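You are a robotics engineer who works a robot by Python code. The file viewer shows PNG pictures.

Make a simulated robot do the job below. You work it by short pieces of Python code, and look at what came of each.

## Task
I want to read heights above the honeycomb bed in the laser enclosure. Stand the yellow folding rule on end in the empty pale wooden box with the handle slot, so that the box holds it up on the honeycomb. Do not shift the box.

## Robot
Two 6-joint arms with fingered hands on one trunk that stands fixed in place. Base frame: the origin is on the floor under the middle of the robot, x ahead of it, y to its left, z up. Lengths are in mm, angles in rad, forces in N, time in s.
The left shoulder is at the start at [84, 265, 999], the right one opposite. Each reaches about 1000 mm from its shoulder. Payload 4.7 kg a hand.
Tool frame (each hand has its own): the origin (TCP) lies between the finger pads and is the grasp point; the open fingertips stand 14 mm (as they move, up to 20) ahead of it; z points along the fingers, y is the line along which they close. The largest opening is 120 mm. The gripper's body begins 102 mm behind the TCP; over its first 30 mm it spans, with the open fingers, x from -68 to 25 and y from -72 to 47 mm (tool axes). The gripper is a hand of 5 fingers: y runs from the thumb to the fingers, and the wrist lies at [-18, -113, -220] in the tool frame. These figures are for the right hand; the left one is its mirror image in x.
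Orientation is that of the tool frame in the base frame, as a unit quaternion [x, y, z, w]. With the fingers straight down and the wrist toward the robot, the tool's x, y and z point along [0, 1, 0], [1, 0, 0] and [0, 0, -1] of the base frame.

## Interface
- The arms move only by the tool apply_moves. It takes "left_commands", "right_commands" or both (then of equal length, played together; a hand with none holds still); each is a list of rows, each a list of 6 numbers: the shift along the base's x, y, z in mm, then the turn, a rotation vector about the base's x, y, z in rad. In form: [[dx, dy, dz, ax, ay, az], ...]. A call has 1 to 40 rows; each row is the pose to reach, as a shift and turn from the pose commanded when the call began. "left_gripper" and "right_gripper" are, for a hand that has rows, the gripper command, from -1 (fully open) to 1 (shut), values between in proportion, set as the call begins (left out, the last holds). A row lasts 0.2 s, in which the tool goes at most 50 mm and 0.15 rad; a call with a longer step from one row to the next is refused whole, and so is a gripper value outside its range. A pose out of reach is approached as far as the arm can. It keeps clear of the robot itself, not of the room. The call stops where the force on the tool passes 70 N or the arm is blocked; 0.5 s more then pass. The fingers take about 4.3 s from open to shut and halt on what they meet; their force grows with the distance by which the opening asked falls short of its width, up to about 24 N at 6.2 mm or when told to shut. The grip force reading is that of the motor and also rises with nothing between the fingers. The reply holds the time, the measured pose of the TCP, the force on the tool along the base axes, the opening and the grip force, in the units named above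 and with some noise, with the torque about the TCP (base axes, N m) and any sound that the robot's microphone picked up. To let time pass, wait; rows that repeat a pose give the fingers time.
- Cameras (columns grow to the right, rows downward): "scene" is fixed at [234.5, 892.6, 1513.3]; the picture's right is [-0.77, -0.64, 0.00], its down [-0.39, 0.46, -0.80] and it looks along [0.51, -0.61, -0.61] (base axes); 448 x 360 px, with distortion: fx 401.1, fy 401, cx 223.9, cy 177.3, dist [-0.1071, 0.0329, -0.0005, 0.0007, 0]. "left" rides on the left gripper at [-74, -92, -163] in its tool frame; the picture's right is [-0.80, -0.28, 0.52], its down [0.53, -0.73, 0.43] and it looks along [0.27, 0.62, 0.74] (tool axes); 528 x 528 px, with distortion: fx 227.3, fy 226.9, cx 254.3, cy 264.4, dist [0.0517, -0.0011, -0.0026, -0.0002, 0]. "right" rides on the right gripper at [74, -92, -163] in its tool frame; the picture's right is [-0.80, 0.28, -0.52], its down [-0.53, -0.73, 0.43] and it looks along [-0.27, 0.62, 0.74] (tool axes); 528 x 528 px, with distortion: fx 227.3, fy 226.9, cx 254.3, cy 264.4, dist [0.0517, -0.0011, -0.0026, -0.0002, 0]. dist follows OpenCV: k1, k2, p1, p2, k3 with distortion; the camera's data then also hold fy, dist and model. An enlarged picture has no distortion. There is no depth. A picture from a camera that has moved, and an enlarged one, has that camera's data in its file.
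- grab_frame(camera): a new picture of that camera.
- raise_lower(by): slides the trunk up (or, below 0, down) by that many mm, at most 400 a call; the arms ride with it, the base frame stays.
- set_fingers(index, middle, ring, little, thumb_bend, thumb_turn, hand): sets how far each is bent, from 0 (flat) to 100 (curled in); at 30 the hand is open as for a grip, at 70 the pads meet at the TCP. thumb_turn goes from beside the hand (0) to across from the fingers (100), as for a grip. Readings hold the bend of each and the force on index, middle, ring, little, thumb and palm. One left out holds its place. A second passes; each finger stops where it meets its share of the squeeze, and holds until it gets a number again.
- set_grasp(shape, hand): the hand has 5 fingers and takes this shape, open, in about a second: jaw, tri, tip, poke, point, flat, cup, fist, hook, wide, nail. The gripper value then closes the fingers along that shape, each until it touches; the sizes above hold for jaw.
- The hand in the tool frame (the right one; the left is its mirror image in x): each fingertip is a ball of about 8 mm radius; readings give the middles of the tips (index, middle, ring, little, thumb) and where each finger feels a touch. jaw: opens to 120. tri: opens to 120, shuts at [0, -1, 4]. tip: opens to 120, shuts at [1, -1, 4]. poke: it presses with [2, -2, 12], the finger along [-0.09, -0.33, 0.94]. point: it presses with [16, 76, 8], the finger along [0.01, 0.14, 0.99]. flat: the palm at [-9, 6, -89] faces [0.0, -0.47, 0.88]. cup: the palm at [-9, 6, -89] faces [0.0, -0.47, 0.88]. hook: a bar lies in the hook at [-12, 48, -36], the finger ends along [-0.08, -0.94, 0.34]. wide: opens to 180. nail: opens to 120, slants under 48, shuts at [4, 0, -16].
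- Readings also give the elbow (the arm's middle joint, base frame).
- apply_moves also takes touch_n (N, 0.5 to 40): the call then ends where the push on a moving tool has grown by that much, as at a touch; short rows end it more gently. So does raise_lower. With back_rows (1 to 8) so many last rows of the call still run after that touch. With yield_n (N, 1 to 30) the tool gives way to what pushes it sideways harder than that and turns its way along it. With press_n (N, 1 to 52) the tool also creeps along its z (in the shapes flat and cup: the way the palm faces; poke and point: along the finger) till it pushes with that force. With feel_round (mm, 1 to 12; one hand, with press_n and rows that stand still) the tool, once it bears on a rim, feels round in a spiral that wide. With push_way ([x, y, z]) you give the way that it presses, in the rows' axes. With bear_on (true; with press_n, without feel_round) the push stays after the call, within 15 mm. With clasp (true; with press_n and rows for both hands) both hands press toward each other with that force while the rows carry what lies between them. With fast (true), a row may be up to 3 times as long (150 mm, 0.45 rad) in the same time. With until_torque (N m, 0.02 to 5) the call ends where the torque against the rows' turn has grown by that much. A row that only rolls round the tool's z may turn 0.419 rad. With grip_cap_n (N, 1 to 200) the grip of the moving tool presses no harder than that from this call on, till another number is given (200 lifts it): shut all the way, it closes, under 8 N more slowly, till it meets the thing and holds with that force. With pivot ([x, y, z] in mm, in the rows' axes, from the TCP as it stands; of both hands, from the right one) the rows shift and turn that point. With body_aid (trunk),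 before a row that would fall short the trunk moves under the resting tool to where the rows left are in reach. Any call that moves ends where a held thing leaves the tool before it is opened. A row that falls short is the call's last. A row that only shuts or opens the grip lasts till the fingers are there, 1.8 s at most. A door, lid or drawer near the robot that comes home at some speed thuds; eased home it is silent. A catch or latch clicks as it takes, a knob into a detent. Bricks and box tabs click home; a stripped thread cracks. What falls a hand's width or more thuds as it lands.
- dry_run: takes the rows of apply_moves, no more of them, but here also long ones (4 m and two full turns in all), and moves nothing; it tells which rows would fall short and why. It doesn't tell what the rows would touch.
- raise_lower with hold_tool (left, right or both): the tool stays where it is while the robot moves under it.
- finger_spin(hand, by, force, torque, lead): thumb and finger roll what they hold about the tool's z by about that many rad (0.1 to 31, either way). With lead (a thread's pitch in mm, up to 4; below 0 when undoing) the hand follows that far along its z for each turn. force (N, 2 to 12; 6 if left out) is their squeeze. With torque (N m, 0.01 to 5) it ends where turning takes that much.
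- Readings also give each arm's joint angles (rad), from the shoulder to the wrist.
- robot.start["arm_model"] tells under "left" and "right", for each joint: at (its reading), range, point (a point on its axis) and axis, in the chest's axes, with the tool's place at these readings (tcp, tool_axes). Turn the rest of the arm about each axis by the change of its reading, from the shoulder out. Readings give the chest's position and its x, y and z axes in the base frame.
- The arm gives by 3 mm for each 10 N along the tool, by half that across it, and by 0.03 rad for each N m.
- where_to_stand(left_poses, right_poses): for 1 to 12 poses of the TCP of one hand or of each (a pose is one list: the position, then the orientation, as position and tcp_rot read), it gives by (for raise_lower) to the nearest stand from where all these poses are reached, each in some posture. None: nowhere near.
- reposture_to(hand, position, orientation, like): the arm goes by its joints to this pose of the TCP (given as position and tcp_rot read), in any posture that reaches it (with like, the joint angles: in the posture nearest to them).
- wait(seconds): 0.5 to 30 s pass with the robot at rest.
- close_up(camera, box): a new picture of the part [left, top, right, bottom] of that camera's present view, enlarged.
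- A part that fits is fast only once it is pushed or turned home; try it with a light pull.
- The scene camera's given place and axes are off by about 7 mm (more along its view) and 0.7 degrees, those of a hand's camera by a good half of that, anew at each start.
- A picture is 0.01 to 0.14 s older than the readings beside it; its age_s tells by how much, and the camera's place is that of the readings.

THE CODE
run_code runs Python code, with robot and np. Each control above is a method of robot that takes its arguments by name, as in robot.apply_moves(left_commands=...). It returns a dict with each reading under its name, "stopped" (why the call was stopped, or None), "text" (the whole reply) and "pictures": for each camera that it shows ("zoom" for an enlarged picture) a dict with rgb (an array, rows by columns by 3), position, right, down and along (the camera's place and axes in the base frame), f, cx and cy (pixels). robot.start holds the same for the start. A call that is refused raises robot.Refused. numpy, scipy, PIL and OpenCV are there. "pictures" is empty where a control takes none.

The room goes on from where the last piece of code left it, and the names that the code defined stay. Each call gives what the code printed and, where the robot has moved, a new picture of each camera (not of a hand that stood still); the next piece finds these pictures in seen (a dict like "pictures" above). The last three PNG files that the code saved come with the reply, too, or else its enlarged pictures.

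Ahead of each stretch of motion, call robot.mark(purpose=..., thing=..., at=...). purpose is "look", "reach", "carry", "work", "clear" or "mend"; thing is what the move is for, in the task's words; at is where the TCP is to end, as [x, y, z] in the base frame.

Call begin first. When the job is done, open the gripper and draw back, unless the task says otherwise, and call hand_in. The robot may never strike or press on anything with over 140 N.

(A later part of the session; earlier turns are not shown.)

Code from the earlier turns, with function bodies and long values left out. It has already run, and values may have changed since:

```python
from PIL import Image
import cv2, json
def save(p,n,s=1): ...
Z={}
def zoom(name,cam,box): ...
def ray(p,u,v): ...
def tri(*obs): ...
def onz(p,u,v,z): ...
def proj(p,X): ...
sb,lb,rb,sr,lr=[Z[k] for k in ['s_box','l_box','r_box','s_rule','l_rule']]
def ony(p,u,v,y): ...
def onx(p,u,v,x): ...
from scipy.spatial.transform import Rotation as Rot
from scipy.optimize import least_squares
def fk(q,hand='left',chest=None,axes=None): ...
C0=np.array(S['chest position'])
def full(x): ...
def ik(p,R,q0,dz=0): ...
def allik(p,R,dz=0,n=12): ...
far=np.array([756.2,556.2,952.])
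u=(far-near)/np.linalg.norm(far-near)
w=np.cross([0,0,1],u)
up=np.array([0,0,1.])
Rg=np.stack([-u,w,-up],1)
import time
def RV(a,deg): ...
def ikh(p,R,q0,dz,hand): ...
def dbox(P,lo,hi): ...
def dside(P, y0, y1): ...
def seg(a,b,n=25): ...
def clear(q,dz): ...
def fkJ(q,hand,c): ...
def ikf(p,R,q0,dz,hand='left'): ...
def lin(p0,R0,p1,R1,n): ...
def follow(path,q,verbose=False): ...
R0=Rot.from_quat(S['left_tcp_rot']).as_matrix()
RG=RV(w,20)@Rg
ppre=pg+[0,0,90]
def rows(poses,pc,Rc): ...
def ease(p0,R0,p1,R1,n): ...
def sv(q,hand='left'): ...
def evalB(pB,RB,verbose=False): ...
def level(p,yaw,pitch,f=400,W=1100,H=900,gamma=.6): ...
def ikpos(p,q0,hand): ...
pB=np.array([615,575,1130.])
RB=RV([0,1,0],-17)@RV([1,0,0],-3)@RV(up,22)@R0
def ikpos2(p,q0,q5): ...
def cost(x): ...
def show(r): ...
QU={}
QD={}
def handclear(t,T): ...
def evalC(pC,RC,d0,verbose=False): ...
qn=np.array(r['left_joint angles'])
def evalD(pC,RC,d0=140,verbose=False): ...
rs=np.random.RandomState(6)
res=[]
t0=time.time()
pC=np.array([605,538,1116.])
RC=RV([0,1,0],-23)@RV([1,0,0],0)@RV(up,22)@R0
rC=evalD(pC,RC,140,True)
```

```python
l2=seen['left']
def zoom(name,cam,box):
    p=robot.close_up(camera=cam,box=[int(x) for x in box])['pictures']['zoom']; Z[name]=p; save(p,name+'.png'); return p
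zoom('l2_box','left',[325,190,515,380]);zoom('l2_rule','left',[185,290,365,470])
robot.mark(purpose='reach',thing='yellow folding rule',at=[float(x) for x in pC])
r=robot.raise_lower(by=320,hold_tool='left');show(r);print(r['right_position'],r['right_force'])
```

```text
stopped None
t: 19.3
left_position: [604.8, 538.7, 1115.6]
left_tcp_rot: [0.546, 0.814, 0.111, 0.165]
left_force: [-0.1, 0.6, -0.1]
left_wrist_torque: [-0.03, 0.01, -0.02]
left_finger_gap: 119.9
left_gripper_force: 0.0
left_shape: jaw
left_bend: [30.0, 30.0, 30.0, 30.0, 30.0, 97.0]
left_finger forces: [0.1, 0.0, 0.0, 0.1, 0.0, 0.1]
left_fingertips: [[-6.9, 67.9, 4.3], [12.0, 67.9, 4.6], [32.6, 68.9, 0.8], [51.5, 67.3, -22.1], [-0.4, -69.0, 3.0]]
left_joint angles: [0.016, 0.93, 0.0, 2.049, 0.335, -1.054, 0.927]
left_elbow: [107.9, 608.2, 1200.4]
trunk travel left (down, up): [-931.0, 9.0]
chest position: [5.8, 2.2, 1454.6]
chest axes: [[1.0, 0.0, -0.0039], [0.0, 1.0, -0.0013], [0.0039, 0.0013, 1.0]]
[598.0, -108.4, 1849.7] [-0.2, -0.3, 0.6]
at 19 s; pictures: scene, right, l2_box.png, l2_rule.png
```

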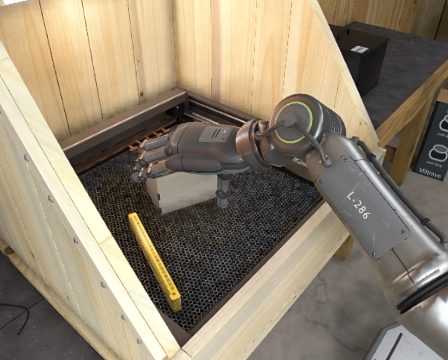

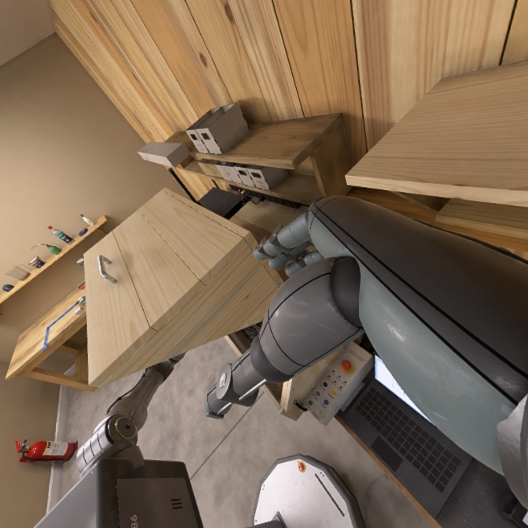

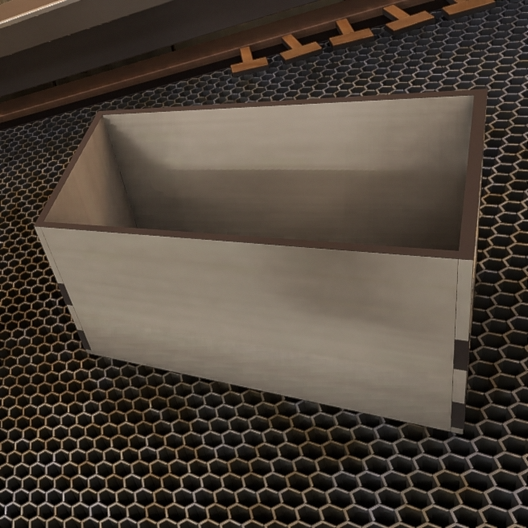

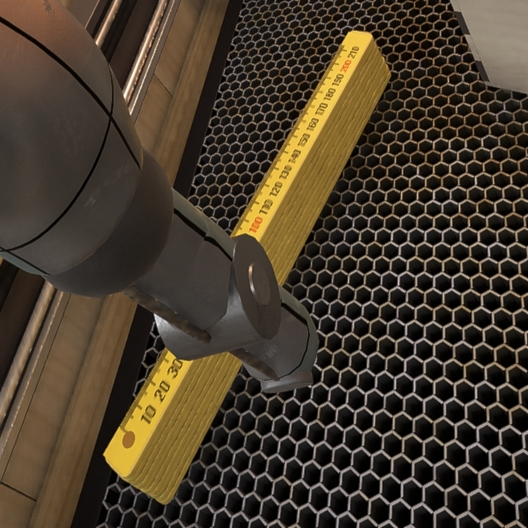

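```python
b2,u2=Z['l2_box'],Z['l2_rule']
print('FL',tri((sb,87,103),(lb,59,203),(b2,98,110)))
print('NL',tri((sb,137,181),(lb,53,353),(b2,34,226)))
print('FR',tri((sb,300,47),(lb,393,41),(b2,487,89)))
print('NR',tri((sb,361,117),(lb,419,201),(b2,474,260)))
print('NLb',tri((sb,151,306),(lb,158,491),(b2,89,353)))
print('rivet',tri((sr,267,275),(lr,229.5,439),(u2,128.5,438)))
print('rule FL',tri((sr,135,44),(lr,240,48),(u2,347,31)),'FR',tri((sr,157,37),(lr,266,42),(u2,373,33)))
def cur(r): return np.array(r['left_position']),Rot.from_quat(r['left_tcp_rot']).as_matrix()
RG=RV(w,15)@Rg; pg=far-u*58+[0,0,4]; ppre=pg+[0,0,75]
qn=np.array(r['left_joint angles'])
Rv=RV(up,-45)@RV(w,-90)@RG
dg=(u+w)/np.sqrt(2)
ci=np.array([822,463,0.])-4*u-4*w
pv=ci-dg*42+[0,0,1232]
path=[(p,R,460) for p,R in lin(pC,RC,ppre,RG,8)+[(pg,RG)]+lin(pg+[0,0,60],RG,pv,Rv,10)+lin(pv,Rv,pv+dg*18+[0,0,-118],RV(np.cross(up,dg),6)@Rv,3)]
print(follow(path,qn,True))
print([round(handclear(p,R)) for p,R,_ in path])
```

```text
FL (array([ 821.334,  463.253, 1034.696]), [0.6, 1.0, 1.6])
NL (array([ 736.088,  498.21 , 1034.589]), [1.5, 1.2, 2.5])
FR (array([ 767.52 ,  323.553, 1031.206]), [0.5, 1.5, 2.0])
NR (array([ 683.102,  358.979, 1029.959]), [1.4, 1.7, 3.1])
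NLb (array([736.858, 498.072, 934.624]), [2.9, 0.5, 3.3])
rivet (array([548.86 , 638.623, 971.373]), [3.9, 0.7, 3.2])
rule FL (array([756.121, 564.227, 970.45 ]), [2.0, 1.6, 3.0]) FR (array([751.577, 549.277, 968.704]), [2.1, 0.7, 1.7])
[ 617.  543. 1105.] 460 [ 0.11  0.85  0.    1.99  0.29 -1.21  0.89] [294. 187. 171.] [ 144.  585. 1178.] [ 444.  498. 1277.]
[ 629.  548. 1095.] 460 [ 0.19  0.78  0.    1.93  0.22 -1.36  0.88] [258. 168. 167.] [ 177.  562. 1163.] [ 474.  485. 1278.]
[ 642.  553. 1084.] 460 [ 0.27  0.71  0.    1.86  0.14 -1.48  0.86] [223. 148. 164.] [ 211.  538. 1153.] [ 507.  474. 1278.]
[ 654.  558. 1074.] 460 [ 0.34  0.65  0.    1.76  0.06 -1.57  0.85] [192. 129. 160.] [ 244.  515. 1149.] [ 542.  466. 1276.]
[ 666.  563. 1063.] 460 [ 0.42  0.6   0.    1.64 -0.02 -1.64  0.85] [165. 114. 155.] [ 276.  494. 1151.] [ 579.  460. 1272.]
[ 678.  568. 1052.] 460 [ 0.5   0.56  0.    1.5  -0.1  -1.69  0.87] [144. 103. 135.] [ 308.  474. 1159.] [ 617.  456. 1266.]
[ 690.  573. 1042.] 460 [ 0.59  0.53  0.    1.33 -0.17 -1.72  0.89] [133. 101. 126.] [ 340.  456. 1173.] [ 657.  456. 1258.]
[ 702.  578. 1031.] 460 [ 0.68  0.51  0.    1.12 -0.22 -1.72  0.94] [138. 109. 132.] [ 374.  438. 1195.] [ 697.  458. 1248.]
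[702. 578. 956.] 460 [ 0.67  0.46  0.    0.94 -0.26 -1.54  1.01] [126.  91. 139.] [ 371.  420. 1181.] [ 697.  458. 1173.]
[ 710.  565. 1038.] 460 [ 0.63  0.55  0.    1.24 -0.05 -1.69  0.97] [140. 110. 117.] [ 354.  459. 1188.] [ 672.  471. 1265.]
[ 718.  551. 1059.] 460 [ 0.59  0.61  0.    1.36  0.14 -1.65  1.01] [150. 100. 100.] [ 336.  485. 1191.] [ 649.  487. 1289.]
[ 725.  538. 1081.] 460 [ 0.55  0.67  0.    1.44  0.32 -1.57  1.05] [165.  97.  97.] [ 319.  509. 1196.] [ 627.  504. 1307.]
[ 733.  525. 1102.] 460 [ 0.52  0.73  0.    1.49  0.5  -1.46  1.09] [181. 103. 103.] [ 301.  532. 1203.] [ 608.  522. 1317.]
[ 740.  511. 1124.] 460 [ 0.48  0.78  0.    1.51  0.67 -1.33  1.1 ] [196. 113. 110.] [ 285.  550. 1210.] [ 593.  541. 1322.]
[ 748.  498. 1146.] 460 [ 0.45  0.82  0.    1.51  0.83 -1.18  1.09] [209. 123. 115.] [ 272.  564. 1216.] [ 582.  558. 1321.]
[ 755.  484. 1167.] 460 [ 0.43  0.85  0.    1.49  1.   -1.02  1.03] [218. 132. 119.] [ 262.  572. 1219.] [ 576.  573. 1314.]
[ 763.  471. 1189.] 460 [ 0.42  0.85  0.    1.46  1.19 -0.89  0.92] [221. 139. 121.] [ 258.  574. 1219.] [ 575.  586. 1303.]
[ 771.  458. 1210.] 460 [ 0.42  0.84  0.    1.4   1.42 -0.78  0.75] [217. 139. 123.] [ 260.  571. 1216.] [ 579.  595. 1289.]
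[ 778.  444. 1232.] 460 [ 0.44  0.82  0.    1.33  1.68 -0.72  0.52] [208. 133. 125.] [ 269.  562. 1212.] [ 589.  600. 1272.]
[ 784.  447. 1193.] 460 [ 0.45  0.77  0.    1.24  1.72 -0.74  0.43] [196. 130. 130.] [ 275.  549. 1200.] [ 596.  603. 1236.]
[ 789.  449. 1153.] 460 [ 0.46  0.73  0.    1.13  1.76 -0.76  0.34] [184. 117. 127.] [ 283.  535. 1192.] [ 603.  606. 1201.]
[ 795.  451. 1114.] 460 [ 0.49  0.69  0.    0.99  1.81 -0.79  0.23] [173. 100. 124.] [ 295.  520. 1187.] [ 610.  609. 1165.]
(array([ 0.489,  0.693,  0.   ,  0.994,  1.808, -0.788,  0.226]), np.float64(91.0), np.float64(0.2860557397677912), np.float64(0.30289161485285765), np.float64(10.210777957997708))
[85, 87, 81, 66, 52, 40, 30, 23, 17, 35, 49, 65, 81, 100, 107, 112, 122, 134, 149, 110, 75, 53]
at 19 s; pictures: none, as the robot has not moved
```

```python
cmd=[pC.copy(),RC.copy()]
def go(poses,**k):
    global r
    r=robot.apply_moves(left_commands=rows(poses,*cmd),**k)
    if r['stopped'] is None: cmd[:]=[poses[-1][0].copy(),poses[-1][1].copy()]
    else: cmd[:]=cur(r)
    show(r); p,R=cur(r)
    print('err',p-poses[-1][0],np.degrees(Rot.from_matrix(R@poses[-1][1].T).as_rotvec()))
    return r
def fl(x): return [float(a) for a in x]
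P_=ease(pC,RC,ppre,RG,14)
d=robot.dry_run(left_commands=rows(P_,*cmd))['text'];print(d)
if 'every row' in d:
    robot.mark(purpose='reach',thing='yellow folding rule',at=fl(pg))
    go(P_,left_gripper=0.15)
```

```text
every row is in reach
left fingertips at the last pose, as now bent (base frame): [[733.0, 639.0, 1025.0], [715.0, 646.0, 1030.0], [699.0, 654.0, 1040.0], [687.0, 656.0, 1065.0], [676.0, 514.0, 1028.0]]
stopped None
t: 22.5
left_position: [703.0, 577.7, 1030.8]
left_tcp_rot: [0.191, 0.973, 0.025, -0.13]
left_force: [0.5, -0.2, 0.3]
left_wrist_torque: [-0.04, -0.01, -0.02]
left_finger_gap: 50.6
left_gripper_force: 0.1
left_shape: jaw
left_bend: [53.0, 53.0, 53.0, 53.0, 53.0, 100.0]
left_finger forces: [0.0, 0.1, 0.0, 0.0, 0.0, 0.0]
left_fingertips: [[-6.3, 35.3, 4.6], [13.1, 34.1, 4.3], [32.5, 35.0, 0.2], [50.0, 36.6, -14.2], [-0.3, -34.8, 3.7]]
left_joint angles: [0.67, 0.508, 0.0, 1.155, -0.223, -1.745, 0.932]
left_elbow: [369.4, 441.5, 1191.9]
left joints allow a turn about the tool's z of: [2.094, -0.698]
trunk travel left (down, up): [-931.0, 9.0]
chest position: [7.1, 0.5, 1454.6]
chest axes: [[1.0, 0.0, -0.0052], [0.0, 1.0, -0.0008], [0.0052, 0.0008, 1.0]]
err [ 0.556 -0.278 -0.2  ] [ 0.025  0.215 -0.151]
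at 22 s; pictures: scene, left
```

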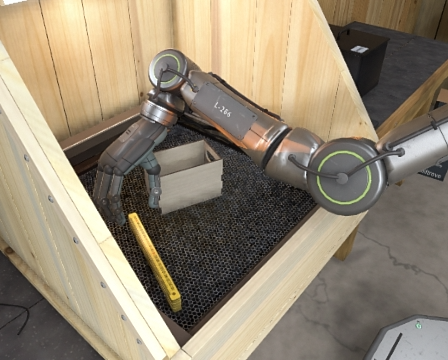

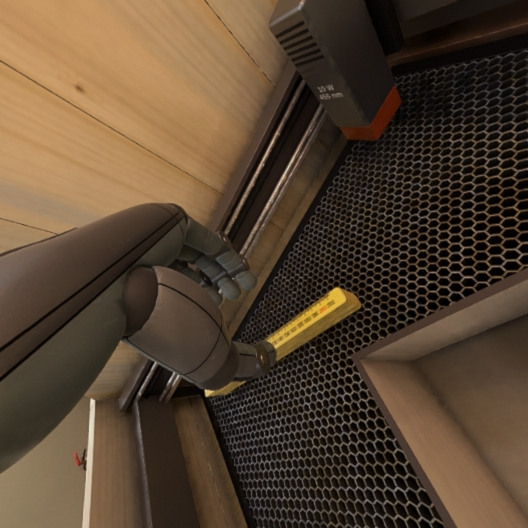

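```python
l3=seen['left'];s3=seen['scene'];rd3=r
zoom('l3_rule','left',[195,240,375,420]);zoom('l3_box','left',[320,260,528,468]);zoom('s3','scene',[85,125,235,245])
```

```text
at 22 s; pictures: l3_rule.png, l3_box.png, s3.png
```

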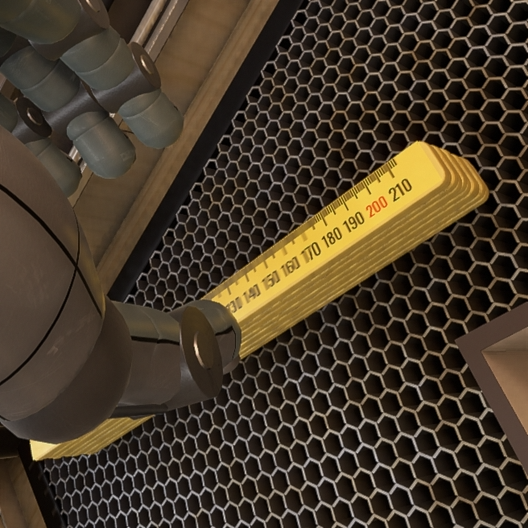

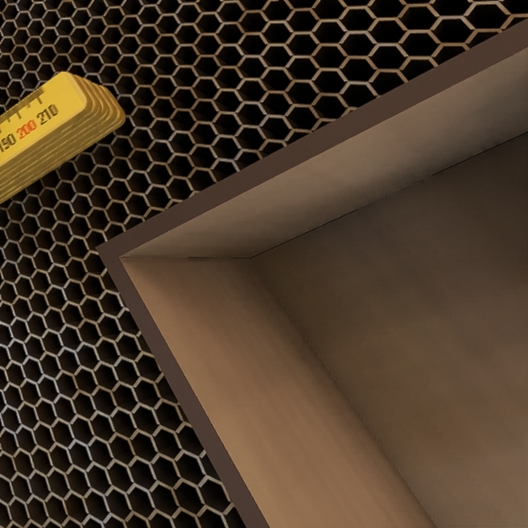

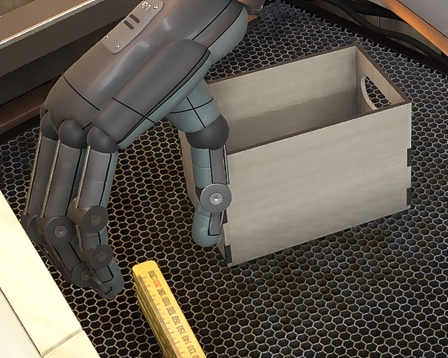

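```python
u3,b3,z3=Z['l3_rule'],Z['l3_box'],Z['s3']
p3,R3=cur(rd3);tips3=p3+np.array(rd3['left_fingertips'])@R3.T
print(proj(u3,tips3),proj(z3,tips3))
def corr(p,e):
    M=np.stack([p['right'],p['down'],p['along']],1)
    M2=M@Rot.from_rotvec(e[3:]).as_matrix()
    q=dict(p);q['position']=p['position']+M@e[:3];q['right'],q['down'],q['along']=M2.T
    return q
def isscene(p): return abs(p['position'][1]-892.6)<1
def boxpt(B,a,b,top,inner=False):
    cx,cy,yaw,Lu,Lw,H,zb,th=B
    uu=np.array([np.cos(yaw),np.sin(yaw),0]);ww=np.cross(up,uu);t=th if inner else 0
    return np.array([cx,cy,zb+(H if top else t)])+uu*a*(Lu/2-t)+ww*b*(Lw/2-t)
OB=[((1,1,1),[(sb,87,103),(lb,59,203),(b2,98,110)]),
((-1,1,1),[(sb,137,181),(lb,53,353),(b2,34,226),(b3,95,247),(u3,456,342)]),
((1,-1,1),[(sb,300,47),(lb,393,41),(b2,487,89),(z3,356,42)]),
((-1,-1,1),[(lb,419,201),(b2,474,260),(z3,412,103)]),
((-1,1,0),[(sb,151,306),(lb,158,491),(b2,89,353),(z3,228,267)]),
((-1,-1,0),[(lb,485,383),(b2,463,434),(z3,410,210)]),
((-1,1,1,True),[(b3,120,257),(u3,482,351)]),
((-1,1,0,True),[(b3,251,258)])]
OR={'rivet':[(sr,267,275),(lr,229.5,439),(u2,128.5,438)],
'200':[(lr,253,80.5),(u2,347,66.5),(u3,376.5,206.5),(b3,26.5,126.5),(sb,68.5,324),(z3,156,283)],
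'100':[(lr,244.5,240.5),(u2,256.5,225),(sr,209.5,157)],
'FL':[(lr,240,47),(u2,347,30),(u3,418,139),(sb,38,305)],
'FR':[(lr,266,41),(u2,374,33),(u3,448,178),(sb,66,297)]}
def resid(x):
    el,es,B=x[:6],x[6:12],x[12:20];zt=x[20];XY=x[21:].reshape(-1,2)
    out=list(el/[4,4,4,.007,.007,.007])+list(es/[7,7,10,.012,.012,.012])
    cc={}
    def pr(p,X):
        if id(p) not in cc: cc[id(p)]=corr(p,es if isscene(p) else el)
        return proj(cc[id(p)],X)[0]
    for k,obs in OB:
        for p,a,b in obs: out+=list((pr(p,boxpt(B,*k))-[a,b])/1.5)
    for (k,obs),xy in zip(OR.items(),XY):
        for p,a,b in obs: out+=list((pr(p,np.r_[xy,zt])-[a,b])/1.5)
    out+=list((pr(z3,tips3[4])-[205,235])/4)
    return np.array(out)
x0=np.r_[np.zeros(12),753,411,-.385,90,150,100,935,4,969,550,639,730,565,640,600,759,563,753,549]
sol=least_squares(resid,x0,x_scale='jac');x=sol.x
sd=np.sqrt(np.diag(np.linalg.inv(sol.jac.T@sol.jac)))
print(x[:6],x[6:12],'\nbox',x[12:20],sd[12:20],'\nrule top',x[20],sd[20],'\n',x[21:].reshape(-1,2),sd[21:25]);print(np.abs(sol.fun).max(),np.sqrt((sol.fun**2).mean()))
EL,ES,BX=x[:6],x[6:12],x[12:20]
print(proj(corr(u3,EL),tips3),proj(corr(z3,ES),tips3))
```

```text
[[172.896 115.467]
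 [126.64  147.804]
 [ 73.836 170.289]
 [  4.669 178.463]
 [225.913 330.997]] [[102.143 267.164]
 [111.444 278.697]
 [116.178 286.298]
 [115.047 277.575]
 [213.949 233.932]]
[ 2.308  0.449  4.143 -0.003  0.002  0.002] [-1.669  1.05  -4.298 -0.001  0.009 -0.01 ] 
box [746.162 411.582  -0.395  90.568 147.377  99.325 933.242   3.547] [1.283 2.651 0.003 0.857 0.989 0.834 2.412 0.192] 
rule top 967.0731248879125 2.165884948887971 
 [[548.185 637.167]
 [728.307 561.811]
 [638.102 598.07 ]
 [753.921 562.407]
 [748.528 547.171]] [0.81  1.269 1.114 1.704]
1.8740571411354001 0.5739384673261375
[[164.467 113.071]
 [117.557 146.119]
 [ 63.919 169.134]
 [ -6.768 177.637]
 [217.383 333.185]] [[ 94.743 259.997]
 [104.018 271.517]
 [108.791 279.064]
 [107.899 270.289]
 [206.511 228.048]]
at 22 s; pictures: none, as the robot has not moved
```

```python
XY=x[21:].reshape(-1,2)
far=np.r_[(XY[3]+XY[4])/2,950.2];u=far-np.r_[XY[0],950.2];u/=np.linalg.norm(u);w=np.cross(up,u)
Rg=np.stack([-u,w,-up],1);RG=RV(w,15)@Rg
pg=far-u*57+w*1.0+[0,0,4];print(pg,u)
robot.mark(purpose='reach',thing='yellow folding rule',at=fl(pg))
go(ease(*cmd,pg,RG,8),left_gripper=0.33)
rd4=r
zoom('l4','left',[200,240,380,420]);zoom('s4','scene',[90,170,210,270])
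```

```text
[698.782 577.145 954.2  ] [ 0.927 -0.376  0.   ]
stopped None
t: 25.1
left_position: [695.7, 578.1, 953.7]
left_tcp_rot: [0.191, 0.973, 0.025, -0.13]
left_force: [-1.2, -0.3, -0.5]
left_wrist_torque: [-0.02, 0.01, 0.0]
left_finger_gap: 41.4
left_gripper_force: 0.0
left_shape: jaw
left_bend: [57.0, 56.0, 56.0, 56.0, 56.0, 100.0]
left_finger forces: [0.1, 0.0, 0.0, 0.1, 0.1, 0.0]
left_fingertips: [[-7.1, 27.8, 5.3], [13.0, 28.9, 5.0], [33.0, 30.1, 0.2], [50.4, 32.2, -15.4], [-0.3, -28.4, 3.2]]
left_joint angles: [0.634, 0.457, 0.0, 1.011, -0.258, -1.574, 1.004]
left_elbow: [357.5, 424.2, 1172.0]
left joints allow a turn about the tool's z of: [1.92, -0.524]
trunk travel left (down, up): [-931.0, 9.0]
chest position: [7.0, 0.5, 1454.6]
chest axes: [[1.0, 0.0, -0.0051], [0.0, 1.0, -0.0008], [0.0051, 0.0008, 1.0]]
err [-3.082  0.955 -0.5  ] [ 0.025  0.215 -0.121]
at 25 s; pictures: scene, left, l4.png, s4.png
```

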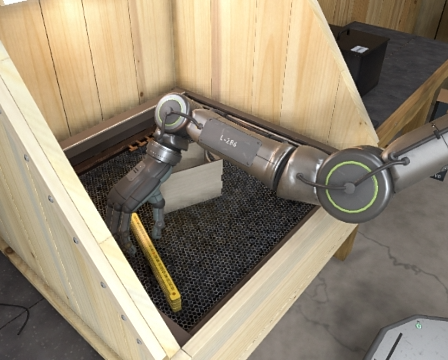

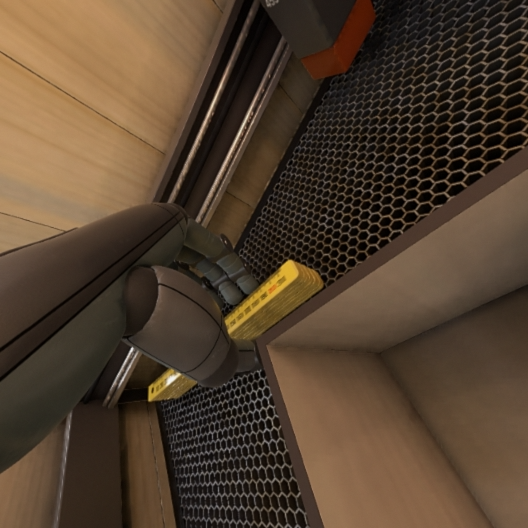

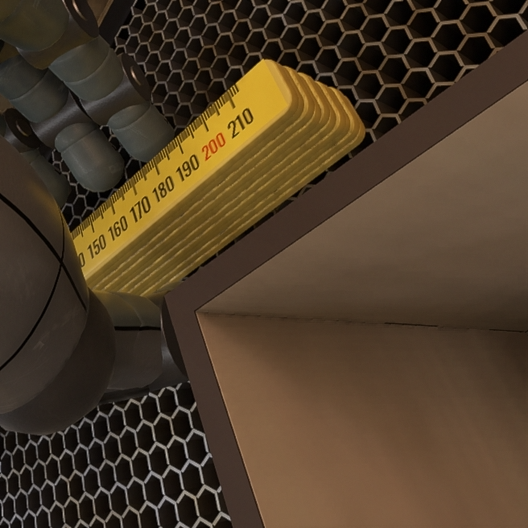

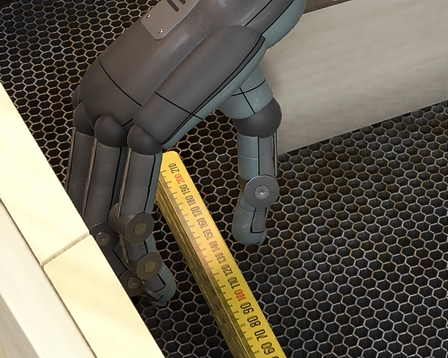

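```python
u4,z4=Z['l4'],Z['s4']
b4=zoom('l4b','left',[330,130,528,400])
OB[1][1].append((u4,164,297));OB[6][1].append((u4,196,311));OR['200']+= [(u4,213.5,147),(z4,179,178)];OR['100'].append((z4,238,297));OR['FL'].append((u4,268,56));OR['FR'].append((u4,294,105))
sol=least_squares(resid,x,x_scale='jac');x=sol.x
sd=np.sqrt(np.diag(np.linalg.inv(sol.jac.T@sol.jac)))
print(x[:6],x[6:12],'\nbox',x[12:20],sd[12:20],'\nrule top',x[20],sd[20],'\n',x[21:].reshape(-1,2),sd[21:25]);print(np.abs(sol.fun).max(),np.sqrt((sol.fun**2).mean()))
XY=x[21:].reshape(-1,2);p4,R4=cur(rd4)
for X in [np.r_[(XY[3]+XY[4])/2,x[20]],np.r_[XY[0],x[20]]]: print('in tool',R4.T@(X-p4))
g=robot.grab_frame(camera='left');print(g.get('left_position'),u4['position'],p4+R4@[-74,-92,-163])
```

```text
[ 5.26   1.431  0.986 -0.001  0.004  0.004] [-0.773  1.018 -8.978 -0.002  0.011 -0.01 ] 
box [746.669 407.086  -0.398  91.358 149.097 100.622 929.396   3.603] [1.178 1.739 0.003 0.729 0.671 0.627 1.547 0.144] 
rule top 963.3236833261539 1.3853004108159581 
 [[547.314 635.578]
 [728.962 558.922]
 [638.295 596.188]
 [755.12  559.165]
 [749.413 544.095]] [0.563 1.039 1.026 1.174]
1.9432538396637113 0.6672725217778368
in tool [-57.667  -3.139 -25.647]
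in tool [156.055  -2.871  32.455]
None [ 767.8  450.7 1091.4] [ 766.688  449.906 1091.671]
at 25 s; pictures: l4b.png
```

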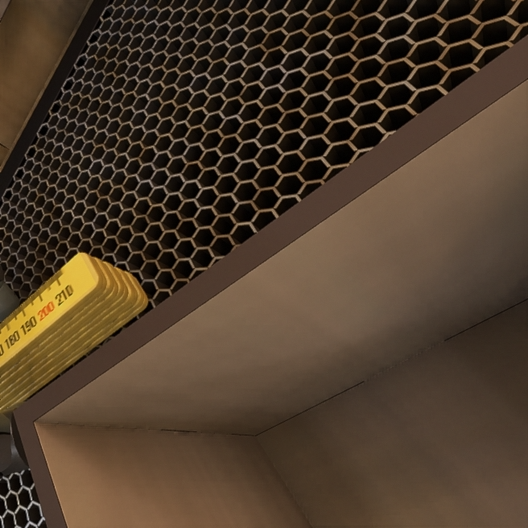

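```python
tips4=p4+np.array(rd4['left_fingertips'])@R4.T
a=zoom('l4t','left',[205,265,285,345]);b=zoom('s4t','scene',[110,200,180,262])
def circ(p,e,tips,name,s=2):
    c=corr(p,e);im=cv2.resize((255*(p['rgb']/255.)**.6).astype('u1'),None,fx=s,fy=s,interpolation=cv2.INTER_CUBIC)
    for X in tips:
        uv=(proj(c,X)[0]+.5)*s;rad=8*c['f']/((X-c['position'])@c['along'])*s
        cv2.circle(im,(int(uv[0]),int(uv[1])),int(rad),(255,0,0),1)
    Image.fromarray(im).save(name)
circ(a,x[:6],tips4,'a.png');circ(b,x[6:12],tips4,'b.png')
```

```text
at 25 s; pictures: s4t.png, a.png, b.png
```

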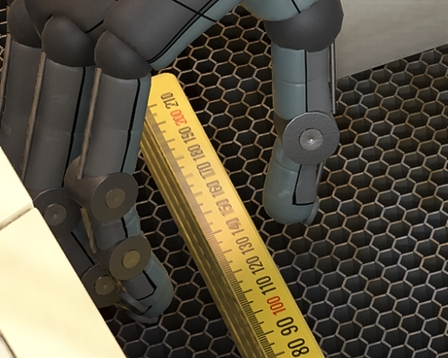

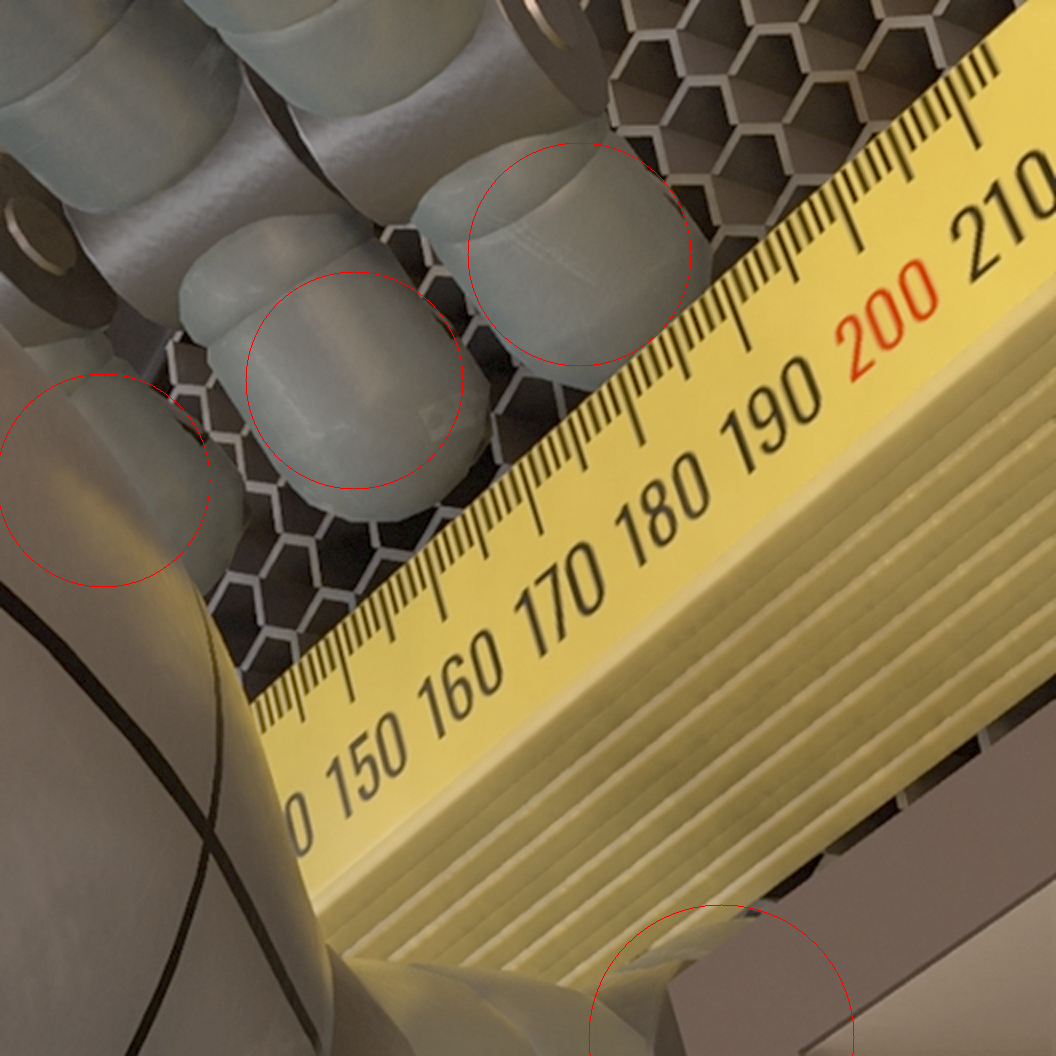

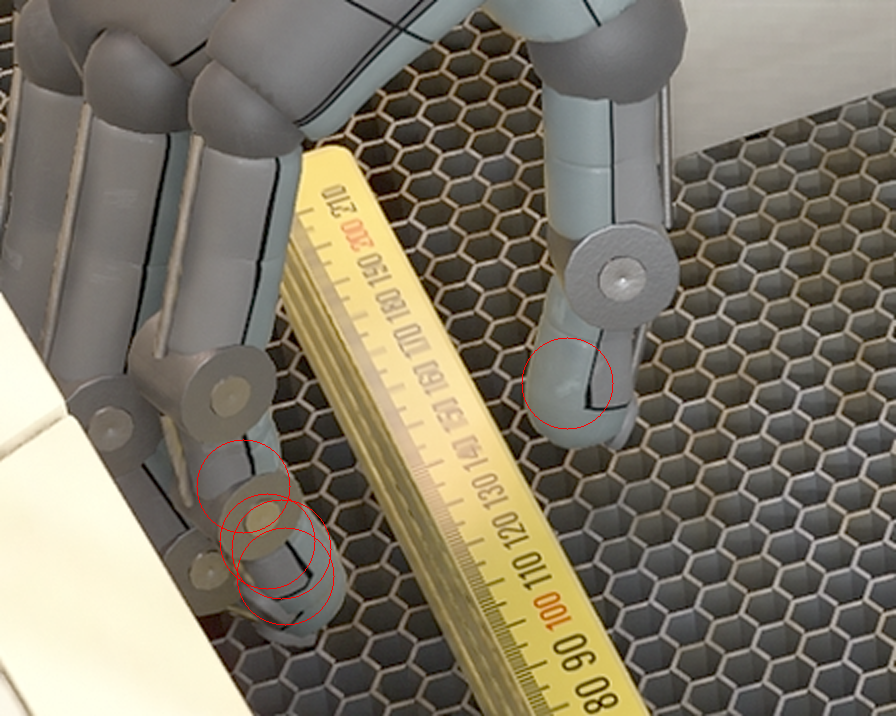

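```python
pg2=cmd[0]-2.0*w+[0,0,-3.0]
robot.mark(purpose='reach',thing='yellow folding rule',at=fl(pg2))
go([(pg2,RG)]*8,left_gripper=1.0)
rd5=r
zoom('l5','left',[200,240,380,420]);zoom('s5','scene',[100,200,220,320])
```

```text
stopped None
t: 27.2
left_position: [696.6, 575.5, 952.6]
left_tcp_rot: [0.191, 0.973, 0.026, -0.129]
left_force: [0.9, 0.1, -0.3]
left_mean force: [0.01, 0.13, 0.1]
left_wrist_torque: [0.01, -0.02, 0.02]
left_finger_gap: 9.7
left_gripper_force: 24.2
left_shape: jaw
left_bend: [67.0, 69.0, 69.0, 70.0, 63.0, 100.0]
left_finger forces: [13.6, 5.5, 2.3, 0.1, 21.1, 0.0]
left_fingertips: [[-7.4, 12.4, 5.3], [13.1, 11.3, 3.8], [32.0, 10.1, 0.0], [50.8, 9.4, -14.6], [-0.9, -16.7, 2.5]]
left_touch: [[-7.7, 7.1, 4.6], [11.7, 5.2, 3.6], [32.3, 3.6, -0.3], -, [-0.8, -10.5, 3.0]]
left_joint angles: [0.632, 0.454, 0.0, 1.011, -0.262, -1.573, 1.007]
left_elbow: [358.8, 423.1, 1174.3]
left joints allow a turn about the tool's z of: [1.92, -0.524]
trunk travel left (down, up): [-931.0, 9.0]
chest position: [6.9, 0.5, 1454.6]
chest axes: [[1.0, 0.0, -0.005], [0.0, 1.0, -0.0008], [0.005, 0.0008, 1.0]]
err [-1.43   0.208  1.4  ] [ 0.115  0.082 -0.138]
at 27 s; pictures: scene, left, l5.png, s5.png
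```

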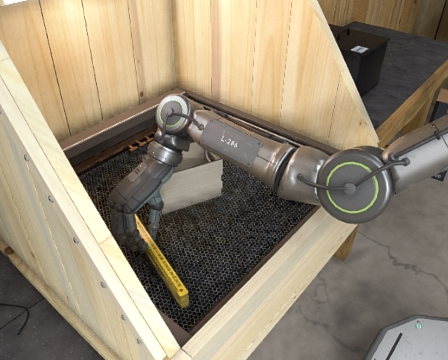

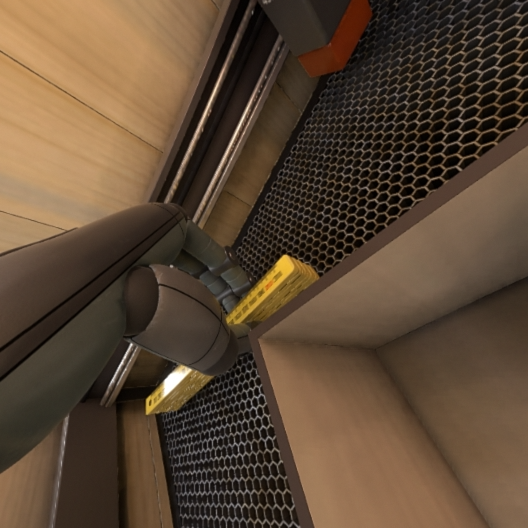

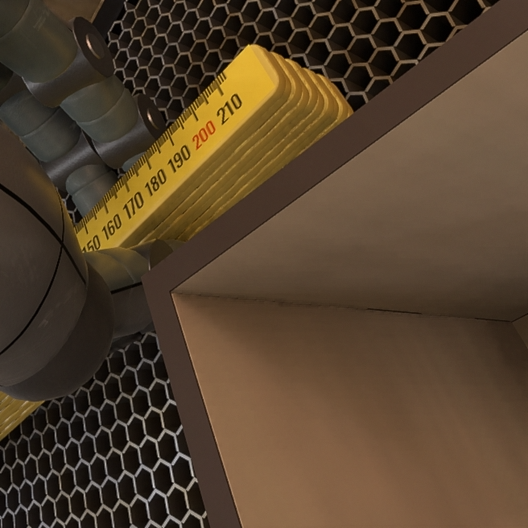

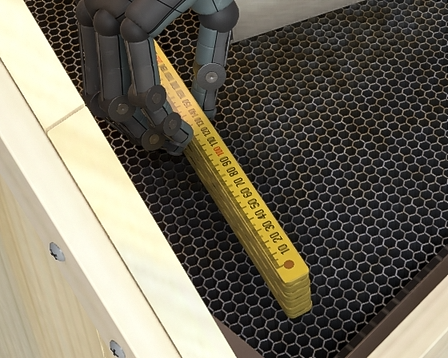

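```python
EL,ES,BX=x[:6].copy(),x[6:12].copy(),x[12:20].copy();XY=x[21:].reshape(-1,2);zt=x[20]
fe=np.r_[(XY[3]+XY[4])/2,zt];ua=fe-np.r_[XY[0],zt];ua/=np.linalg.norm(ua);Ra=np.stack([ua,np.cross(up,ua),up],1)
ne=(onz(corr(sr,ES),261,297,zt)+onz(corr(sr,ES),288,286,zt))/2
LR=(fe-ne)@ua;HR=zt-BX[6];print('len',LR,'h',HR)
ca=fe-ua*LR/2-up*HR/2
MP={k:Ra.T@(np.r_[xy,zt]-ca) for k,xy in zip(OR,XY)};print(MP)
def rulepose(obs,rd,y0):
    p,R=cur(rd)
    def f(y):
        Q=Rot.from_rotvec(y[3:]).as_matrix();out=[]
        for k,pic,a,b in obs:
            X=p+R@(y[:3]+Q@(MP[k] if isinstance(k,str) else np.array(k)))
            out+=list((proj(corr(pic,ES if isscene(pic) else EL),X)[0]-[a,b])/1.5)
        out+=list((y[:3]-y0[:3])/15)+list(Rot.from_matrix(Q@Rot.from_rotvec(y0[3:]).as_matrix().T).as_rotvec()/.15)
        return out
    s=least_squares(f,y0,x_scale=[1,1,1,.01,.01,.01]);print('res',s.fun.round(1));return s.x
p5,R5=cur(rd5)
y0=np.r_[R5.T@(ca-p5),Rot.from_matrix(R5.T@Ra).as_rotvec()]
u5,z5=Z['l5'],Z['s5']
Y=rulepose([('200',u5,204,135.5),('FL',u5,251,42),('FR',u5,282,88),('rivet',z5,288.5,264.5),('100',z5,217.5,152),([-LR/2,0,-HR/2],z5,301,315)],rd5,y0)
Q=Rot.from_rotvec(Y[3:]).as_matrix();print(Y[:3],Q,'\nworld axes',R5@Q)
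ub=np.array([np.cos(BX[2]),np.sin(BX[2]),0]);wb=np.cross(up,ub);dg=(ub+wb)/np.sqrt(2)
ci=boxpt(BX,1,1,0,True);zrim=BX[6]+BX[5];print(ci,zrim)
def toolfor(foot,lean):
    # rule axes: a up, b toward the corner
    Aw=RV(np.cross(up,dg),lean)@np.stack([up,dg,np.cross(up,dg)],1)
    Q=Rot.from_rotvec(Y[3:]).as_matrix();R=Aw@Q.T
    return foot+Aw[:,0]*LR/2-R@Y[:3],R
ph_,Rh=toolfor(np.r_[(ci-dg*46)[:2],zrim+28],3);print(ph_,Rh)
def bez(Ps,s):
    Ps=[np.array(p,float) for p in Ps]
    while len(Ps)>1: Ps=[a+(b-a)*s for a,b in zip(Ps[:-1],Ps[1:])]
    return Ps[0]
sm=lambda k:(lambda c:c*c*(3-2*c))(np.clip(k,0,1))
pa,Rs=cmd;rv=Rot.from_matrix(Rh@Rs.T).as_rotvec();n=30;CP=[]
for k in np.linspace(0,1,n+1)[1:]:
    CP.append((bez([pa,pa+[0,0,150],np.r_[pa[:2]+(ph_-pa)[:2]*.15,ph_[2]+8],ph_],sm(k)),Rot.from_rotvec(rv*sm((k-.13)/.87)).as_matrix()@Rs))
RC8=np.array([[a,b,c] for a in np.linspace(-LR/2,LR/2,15) for b in(-8,8) for c in(-HR/2,HR/2)])
q=np.array(r['left_joint angles'])
for p,R in CP[1::2]:
    W=p+(Y[:3]+RC8@Q.T)@R.T;bl=(W-[BX[0],BX[1],0])@np.stack([ub,wb,up],1)
    q,e=ikf(p,R,q,460)
    print(p.round(),'minz',W[:,2].min().round(),'box',dbox(bl,[-46,-75,900],[46,75,zrim]).min().round(),'cam',(p+R@[-74,-92,-163]).round(),q.round(2),clear(q,460),round(e,3))
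print(robot.dry_run(left_commands=rows(CP,*cmd))['text'])
```

```text
len 233.17903407946932 h 33.927555100321115
{'rivet': array([-104.889,   -0.   ,   16.964]), '200': array([92.26 , -2.086, 16.964]), '100': array([-5.767, -1.965, 16.964]), 'FL': array([116.374,   8.054,  16.964]), 'FR': array([116.805,  -8.054,  16.964])}
res [-0.3 -0.1  0.3  0.5 -0.1 -0.6 -0.1 -0.2  0.7 -0.  -0.2  0.3  0.  -0.4
 -0.   0.1  0.1 -0.5]
[52.931 -7.112 19.956] [[-0.966  0.071  0.249]
 [ 0.072  0.997 -0.003]
 [-0.249  0.015 -0.968]] 
world axes [[ 0.951  0.31   0.009]
 [-0.31   0.951 -0.009]
 [-0.012  0.006  1.   ]]
[812.939 456.197 933.   ] 1030.0184456237448
[ 779.24   449.046 1230.813] [[-0.075  0.927  0.368]
 [ 0.238  0.375 -0.896]
 [-0.968  0.02  -0.249]]
[698. 575. 957.] minz 933.0 box 55.0 cam [ 769.  447. 1095.] [ 0.65  0.45  0.    0.97 -0.26 -1.56  1.01] [123.  88. 142.] 0.0
[698. 575. 973.] minz 949.0 box 55.0 cam [ 769.  447. 1111.] [ 0.65  0.46  0.    1.02 -0.25 -1.6   0.99] [125.  92. 142.] 0.0
[698. 575. 997.] minz 971.0 box 54.0 cam [ 765.  449. 1140.] [ 0.64  0.49  0.    1.1  -0.21 -1.65  0.97] [129.  97. 141.] 0.0
[ 699.  573. 1028.] minz 990.0 box 51.0 cam [ 754.  453. 1181.] [ 0.62  0.54  0.    1.23 -0.1  -1.7   0.96] [137. 106. 129.] 0.0
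[ 701.  570. 1063.] minz 1007.0 box 51.0 cam [ 737.  461. 1229.] [ 0.6   0.61  0.    1.35  0.06 -1.71  0.97] [151.  97.  97.] 0.0
[ 705.  565. 1099.] minz 1021.0 box 73.0 cam [ 716.  473. 1278.] [ 0.57  0.7   0.    1.45  0.27 -1.69  1.02] [173.  82.  82.] 0.0
[ 710.  557. 1134.] minz 1031.0 box 100.0 cam [ 694.  487. 1322.] [ 0.53  0.8   0.    1.53  0.5  -1.59  1.08] [199.  92.  88.] 0.0
[ 717.  547. 1165.] minz 1040.0 box 114.0 cam [ 672.  502. 1357.] [ 0.5   0.89  0.    1.56  0.71 -1.44  1.12] [226. 110.  89.] 0.0
[ 726.  533. 1191.] minz 1046.0 box 107.0 cam [ 654.  517. 1378.] [ 0.46  0.95  0.    1.56  0.9  -1.25  1.12] [246. 125.  89.] 0.0
[ 736.  516. 1210.] minz 1050.0 box 80.0 cam [ 641.  530. 1387.] [ 0.43  0.97  0.    1.53  1.08 -1.07  1.06] [254. 132.  90.] 0.0
[ 748.  498. 1222.] minz 1053.0 box 41.0 cam [ 634.  538. 1383.] [ 0.42  0.95  0.    1.49  1.25 -0.92  0.94] [250. 135.  94.] 0.001
[ 759.  480. 1229.] minz 1055.0 box 25.0 cam [ 633.  543. 1372.] [ 0.42  0.91  0.    1.42  1.43 -0.81  0.78] [238. 127. 103.] 0.001
[ 770.  464. 1231.] minz 1057.0 box 27.0 cam [ 635.  544. 1358.] [ 0.43  0.86  0.    1.36  1.59 -0.75  0.61] [223. 122. 115.] 0.0
[ 777.  453. 1231.] minz 1057.0 box 27.0 cam [ 638.  543. 1346.] [ 0.45  0.83  0.    1.31  1.71 -0.73  0.49] [212. 124. 124.] 0.0
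[ 779.  449. 1231.] minz 1058.0 box 28.0 cam [ 640.  543. 1341.] [ 0.45  0.82  0.    1.29  1.76 -0.73  0.44] [207. 125. 125.] 0.0
every row is in reach
left fingertips at the last pose, as now bent (base frame): [[793.0, 447.0, 1237.0], [790.0, 453.0, 1217.0], [786.0, 460.0, 1200.0], [778.0, 477.0, 1185.0], [765.0, 440.0, 1231.0]]
at 27 s; pictures: scene
```

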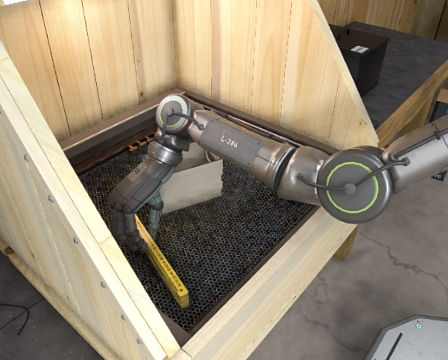

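```python
CP=[];n=30
for k in np.linspace(0,1,n+1)[1:]:
    CP.append((bez([pa,pa+[0,0,105],np.r_[pa[:2]+(ph_-pa)[:2]*-.05,ph_[2]-12],ph_],sm(k)),Rot.from_rotvec(rv*sm((k-.12)/.86)).as_matrix()@Rs))
q=np.array(r['left_joint angles']);ok=True
for p,R in CP[1::2]:
    W=p+(Y[:3]+RC8@Q.T)@R.T;bl=(W-[BX[0],BX[1],0])@np.stack([ub,wb,up],1)
    q,e=ikf(p,R,q,460);db=dbox(bl,[-46,-75,900],[46,75,zrim]).min();ok&=db>18 and e<.005
    print(p.round(),'minz',W[:,2].min().round(),'box',db.round(),'cam',(p+R@[-74,-92,-163]).round(),clear(q,460))
if ok and 'every row' in robot.dry_run(left_commands=rows(CP,*cmd))['text']:
    robot.mark(purpose='carry',thing='yellow folding rule',at=fl(ph_))
    go(CP);rd6=r
    zoom('l6','left',[200,240,380,420]);zoom('s6','scene',[110,70,260,220])
```

```text
[698. 575. 955.] minz 932.0 box 55.0 cam [ 769.  447. 1094.] [123.  87. 142.]
[698. 575. 967.] minz 943.0 box 55.0 cam [ 769.  447. 1105.] [125.  90. 142.]
[698. 575. 986.] minz 958.0 box 54.0 cam [ 763.  450. 1129.] [127.  94. 139.]
[ 698.  575. 1011.] minz 970.0 box 51.0 cam [ 750.  457. 1165.] [135. 102. 135.]
[ 699.  574. 1041.] minz 981.0 box 47.0 cam [ 731.  468. 1209.] [151. 118. 119.]
[ 701.  571. 1074.] minz 991.0 box 59.0 cam [ 707.  483. 1255.] [174. 107. 107.]
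[ 704.  566. 1109.] minz 1001.0 box 85.0 cam [ 682.  500. 1298.] [204. 113. 112.]
[ 710.  557. 1142.] minz 1012.0 box 103.0 cam [ 659.  519. 1333.] [234. 128. 115.]
[ 718.  544. 1171.] minz 1022.0 box 101.0 cam [ 641.  535. 1357.] [255. 140. 114.]
[ 729.  527. 1195.] minz 1032.0 box 78.0 cam [ 629.  547. 1368.] [262. 135. 112.]
[ 742.  507. 1212.] minz 1041.0 box 39.0 cam [ 624.  554. 1368.] [255. 122. 112.]
[ 755.  486. 1222.] minz 1048.0 box 18.0 cam [ 626.  554. 1361.] [240. 115. 115.]
[ 767.  467. 1228.] minz 1054.0 box 24.0 cam [ 631.  551. 1351.] [223. 115. 115.]
[ 776.  454. 1230.] minz 1057.0 box 27.0 cam [ 637.  546. 1343.] [211. 121. 121.]
[ 779.  449. 1231.] minz 1058.0 box 28.0 cam [ 640.  543. 1341.] [207. 125. 125.]
stopped stopped in row 15 (left hand): the held thing left the tool; the commanded pose is now the measured one
t: 30.7
left_position: [703.5, 562.5, 1117.4]
left_tcp_rot: [0.318, 0.929, -0.13, 0.135]
left_force: [-0.2, 0.2, -0.2]
left_wrist_torque: [0.01, -0.04, -0.04]
left_finger_gap: 0.0
left_gripper_force: 18.2
left_shape: jaw
left_bend: [70.0, 71.0, 71.0, 71.0, 70.0, 100.0]
left_finger forces: [0.1, 0.0, 0.0, 0.0, 0.1, 0.0]
left_fingertips: [[-7.1, 5.6, 4.8], [12.9, 4.7, 4.2], [31.5, 6.1, 0.2], [51.5, 7.4, -14.3], [-0.3, -7.3, 3.6]]
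left_joint angles: [0.456, 0.848, 0.0, 1.555, 0.604, -1.471, 1.11]
left_elbow: [269.1, 569.7, 1225.7]
left joints allow a turn about the tool's z of: [2.094, -0.873]
trunk travel left (down, up): [-931.0, 9.0]
chest position: [6.5, 1.3, 1454.4]
chest axes: [[1.0, 0.0, -0.0047], [0.0, 1.0, -0.0013], [0.0047, 0.0013, 1.0]]
stopped in row 15 (left hand): the held thing left the tool; the commanded pose is now the measured one
err [ -75.74   113.454 -113.413] [39.687 40.814 22.455]
at 31 s; pictures: scene, left, l6.png, s6.png
```

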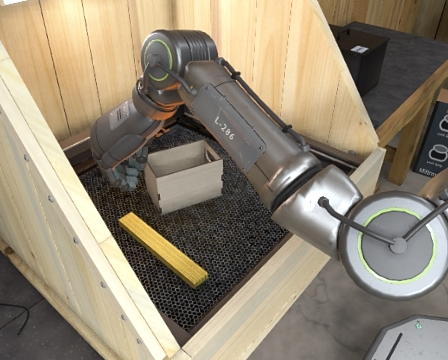

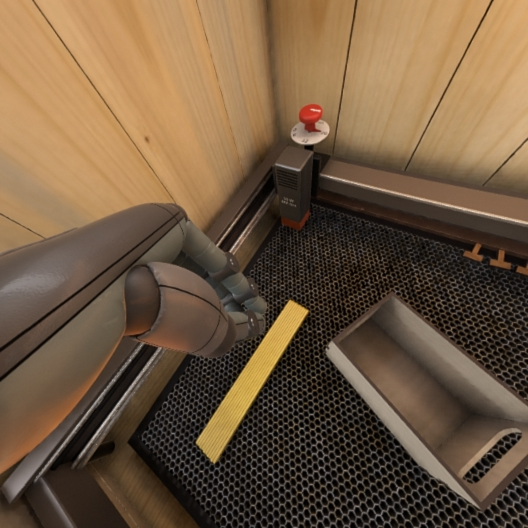

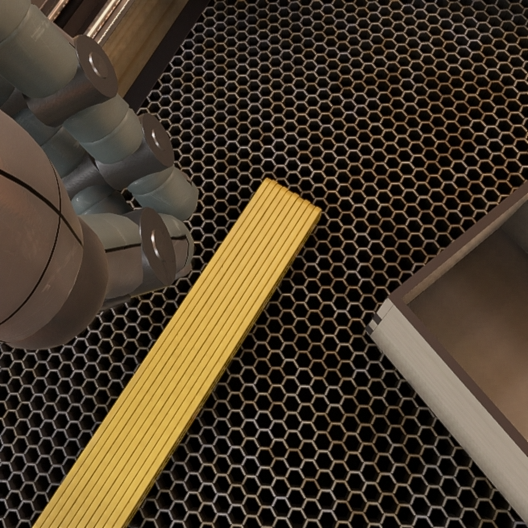

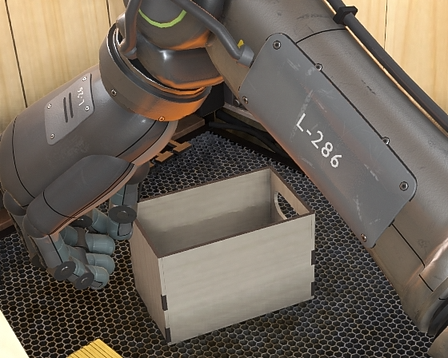

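```python
print([k for k in r.keys()], r.get('sound'))
print([l for l in r['text'].split('\n') if 'sound' in l.lower() or 'thud' in l.lower()])
l6=seen['left'];s6=seen['scene']
u6=zoom('l6r','left',[165,290,345,470]);z6=zoom('s6r','scene',[110,200,220,300]);b6=zoom('l6b','left',[310,285,528,520])
for k in [(1,1,1),(-1,1,1),(1,-1,1),(-1,-1,1),(-1,1,0),(-1,-1,0)]:
    print(k,proj(corr(Z['s6'],ES),boxpt(BX,*k)),proj(corr(b6,EL),boxpt(BX,*k)))
```

```text
['stopped', 'text', 't', 'left_position', 'left_tcp_rot', 'left_force', 'left_wrist_torque', 'left_finger_gap', 'left_gripper_force', 'left_shape', 'left_bend', 'left_finger forces', 'left_fingertips', 'left_joint angles', 'left_elbow', 'right_position', 'right_tcp_rot', 'right_force', 'right_wrist_torque', 'right_finger_gap', 'right_gripper_force', 'right_shape', 'right_bend', 'right_finger forces', 'right_fingertips', 'right_joint angles', 'right_elbow', "left joints allow a turn about the tool's z of", 'trunk travel left (down, up)', 'chest position', 'chest axes', 'stopped in row 15 (left hand)', 'pictures'] None
[]
(1, 1, 1) [[123.711 203.632]] [[232.057  14.764]]
(-1, 1, 1) [[157.972 258.182]] [[ 93.446 128.957]]
(1, -1, 1) [[271.489 165.558]] [[573.061 309.862]]
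(-1, -1, 1) [[314.586 213.69 ]] [[405.54  487.176]]
(-1, 1, 0) [[167.646 345.871]] [[ 75.814 155.562]]
(-1, -1, 0) [[313.219 299.001]] [[283.243 405.622]]
at 31 s; pictures: l6r.png, s6r.png, l6b.png
```

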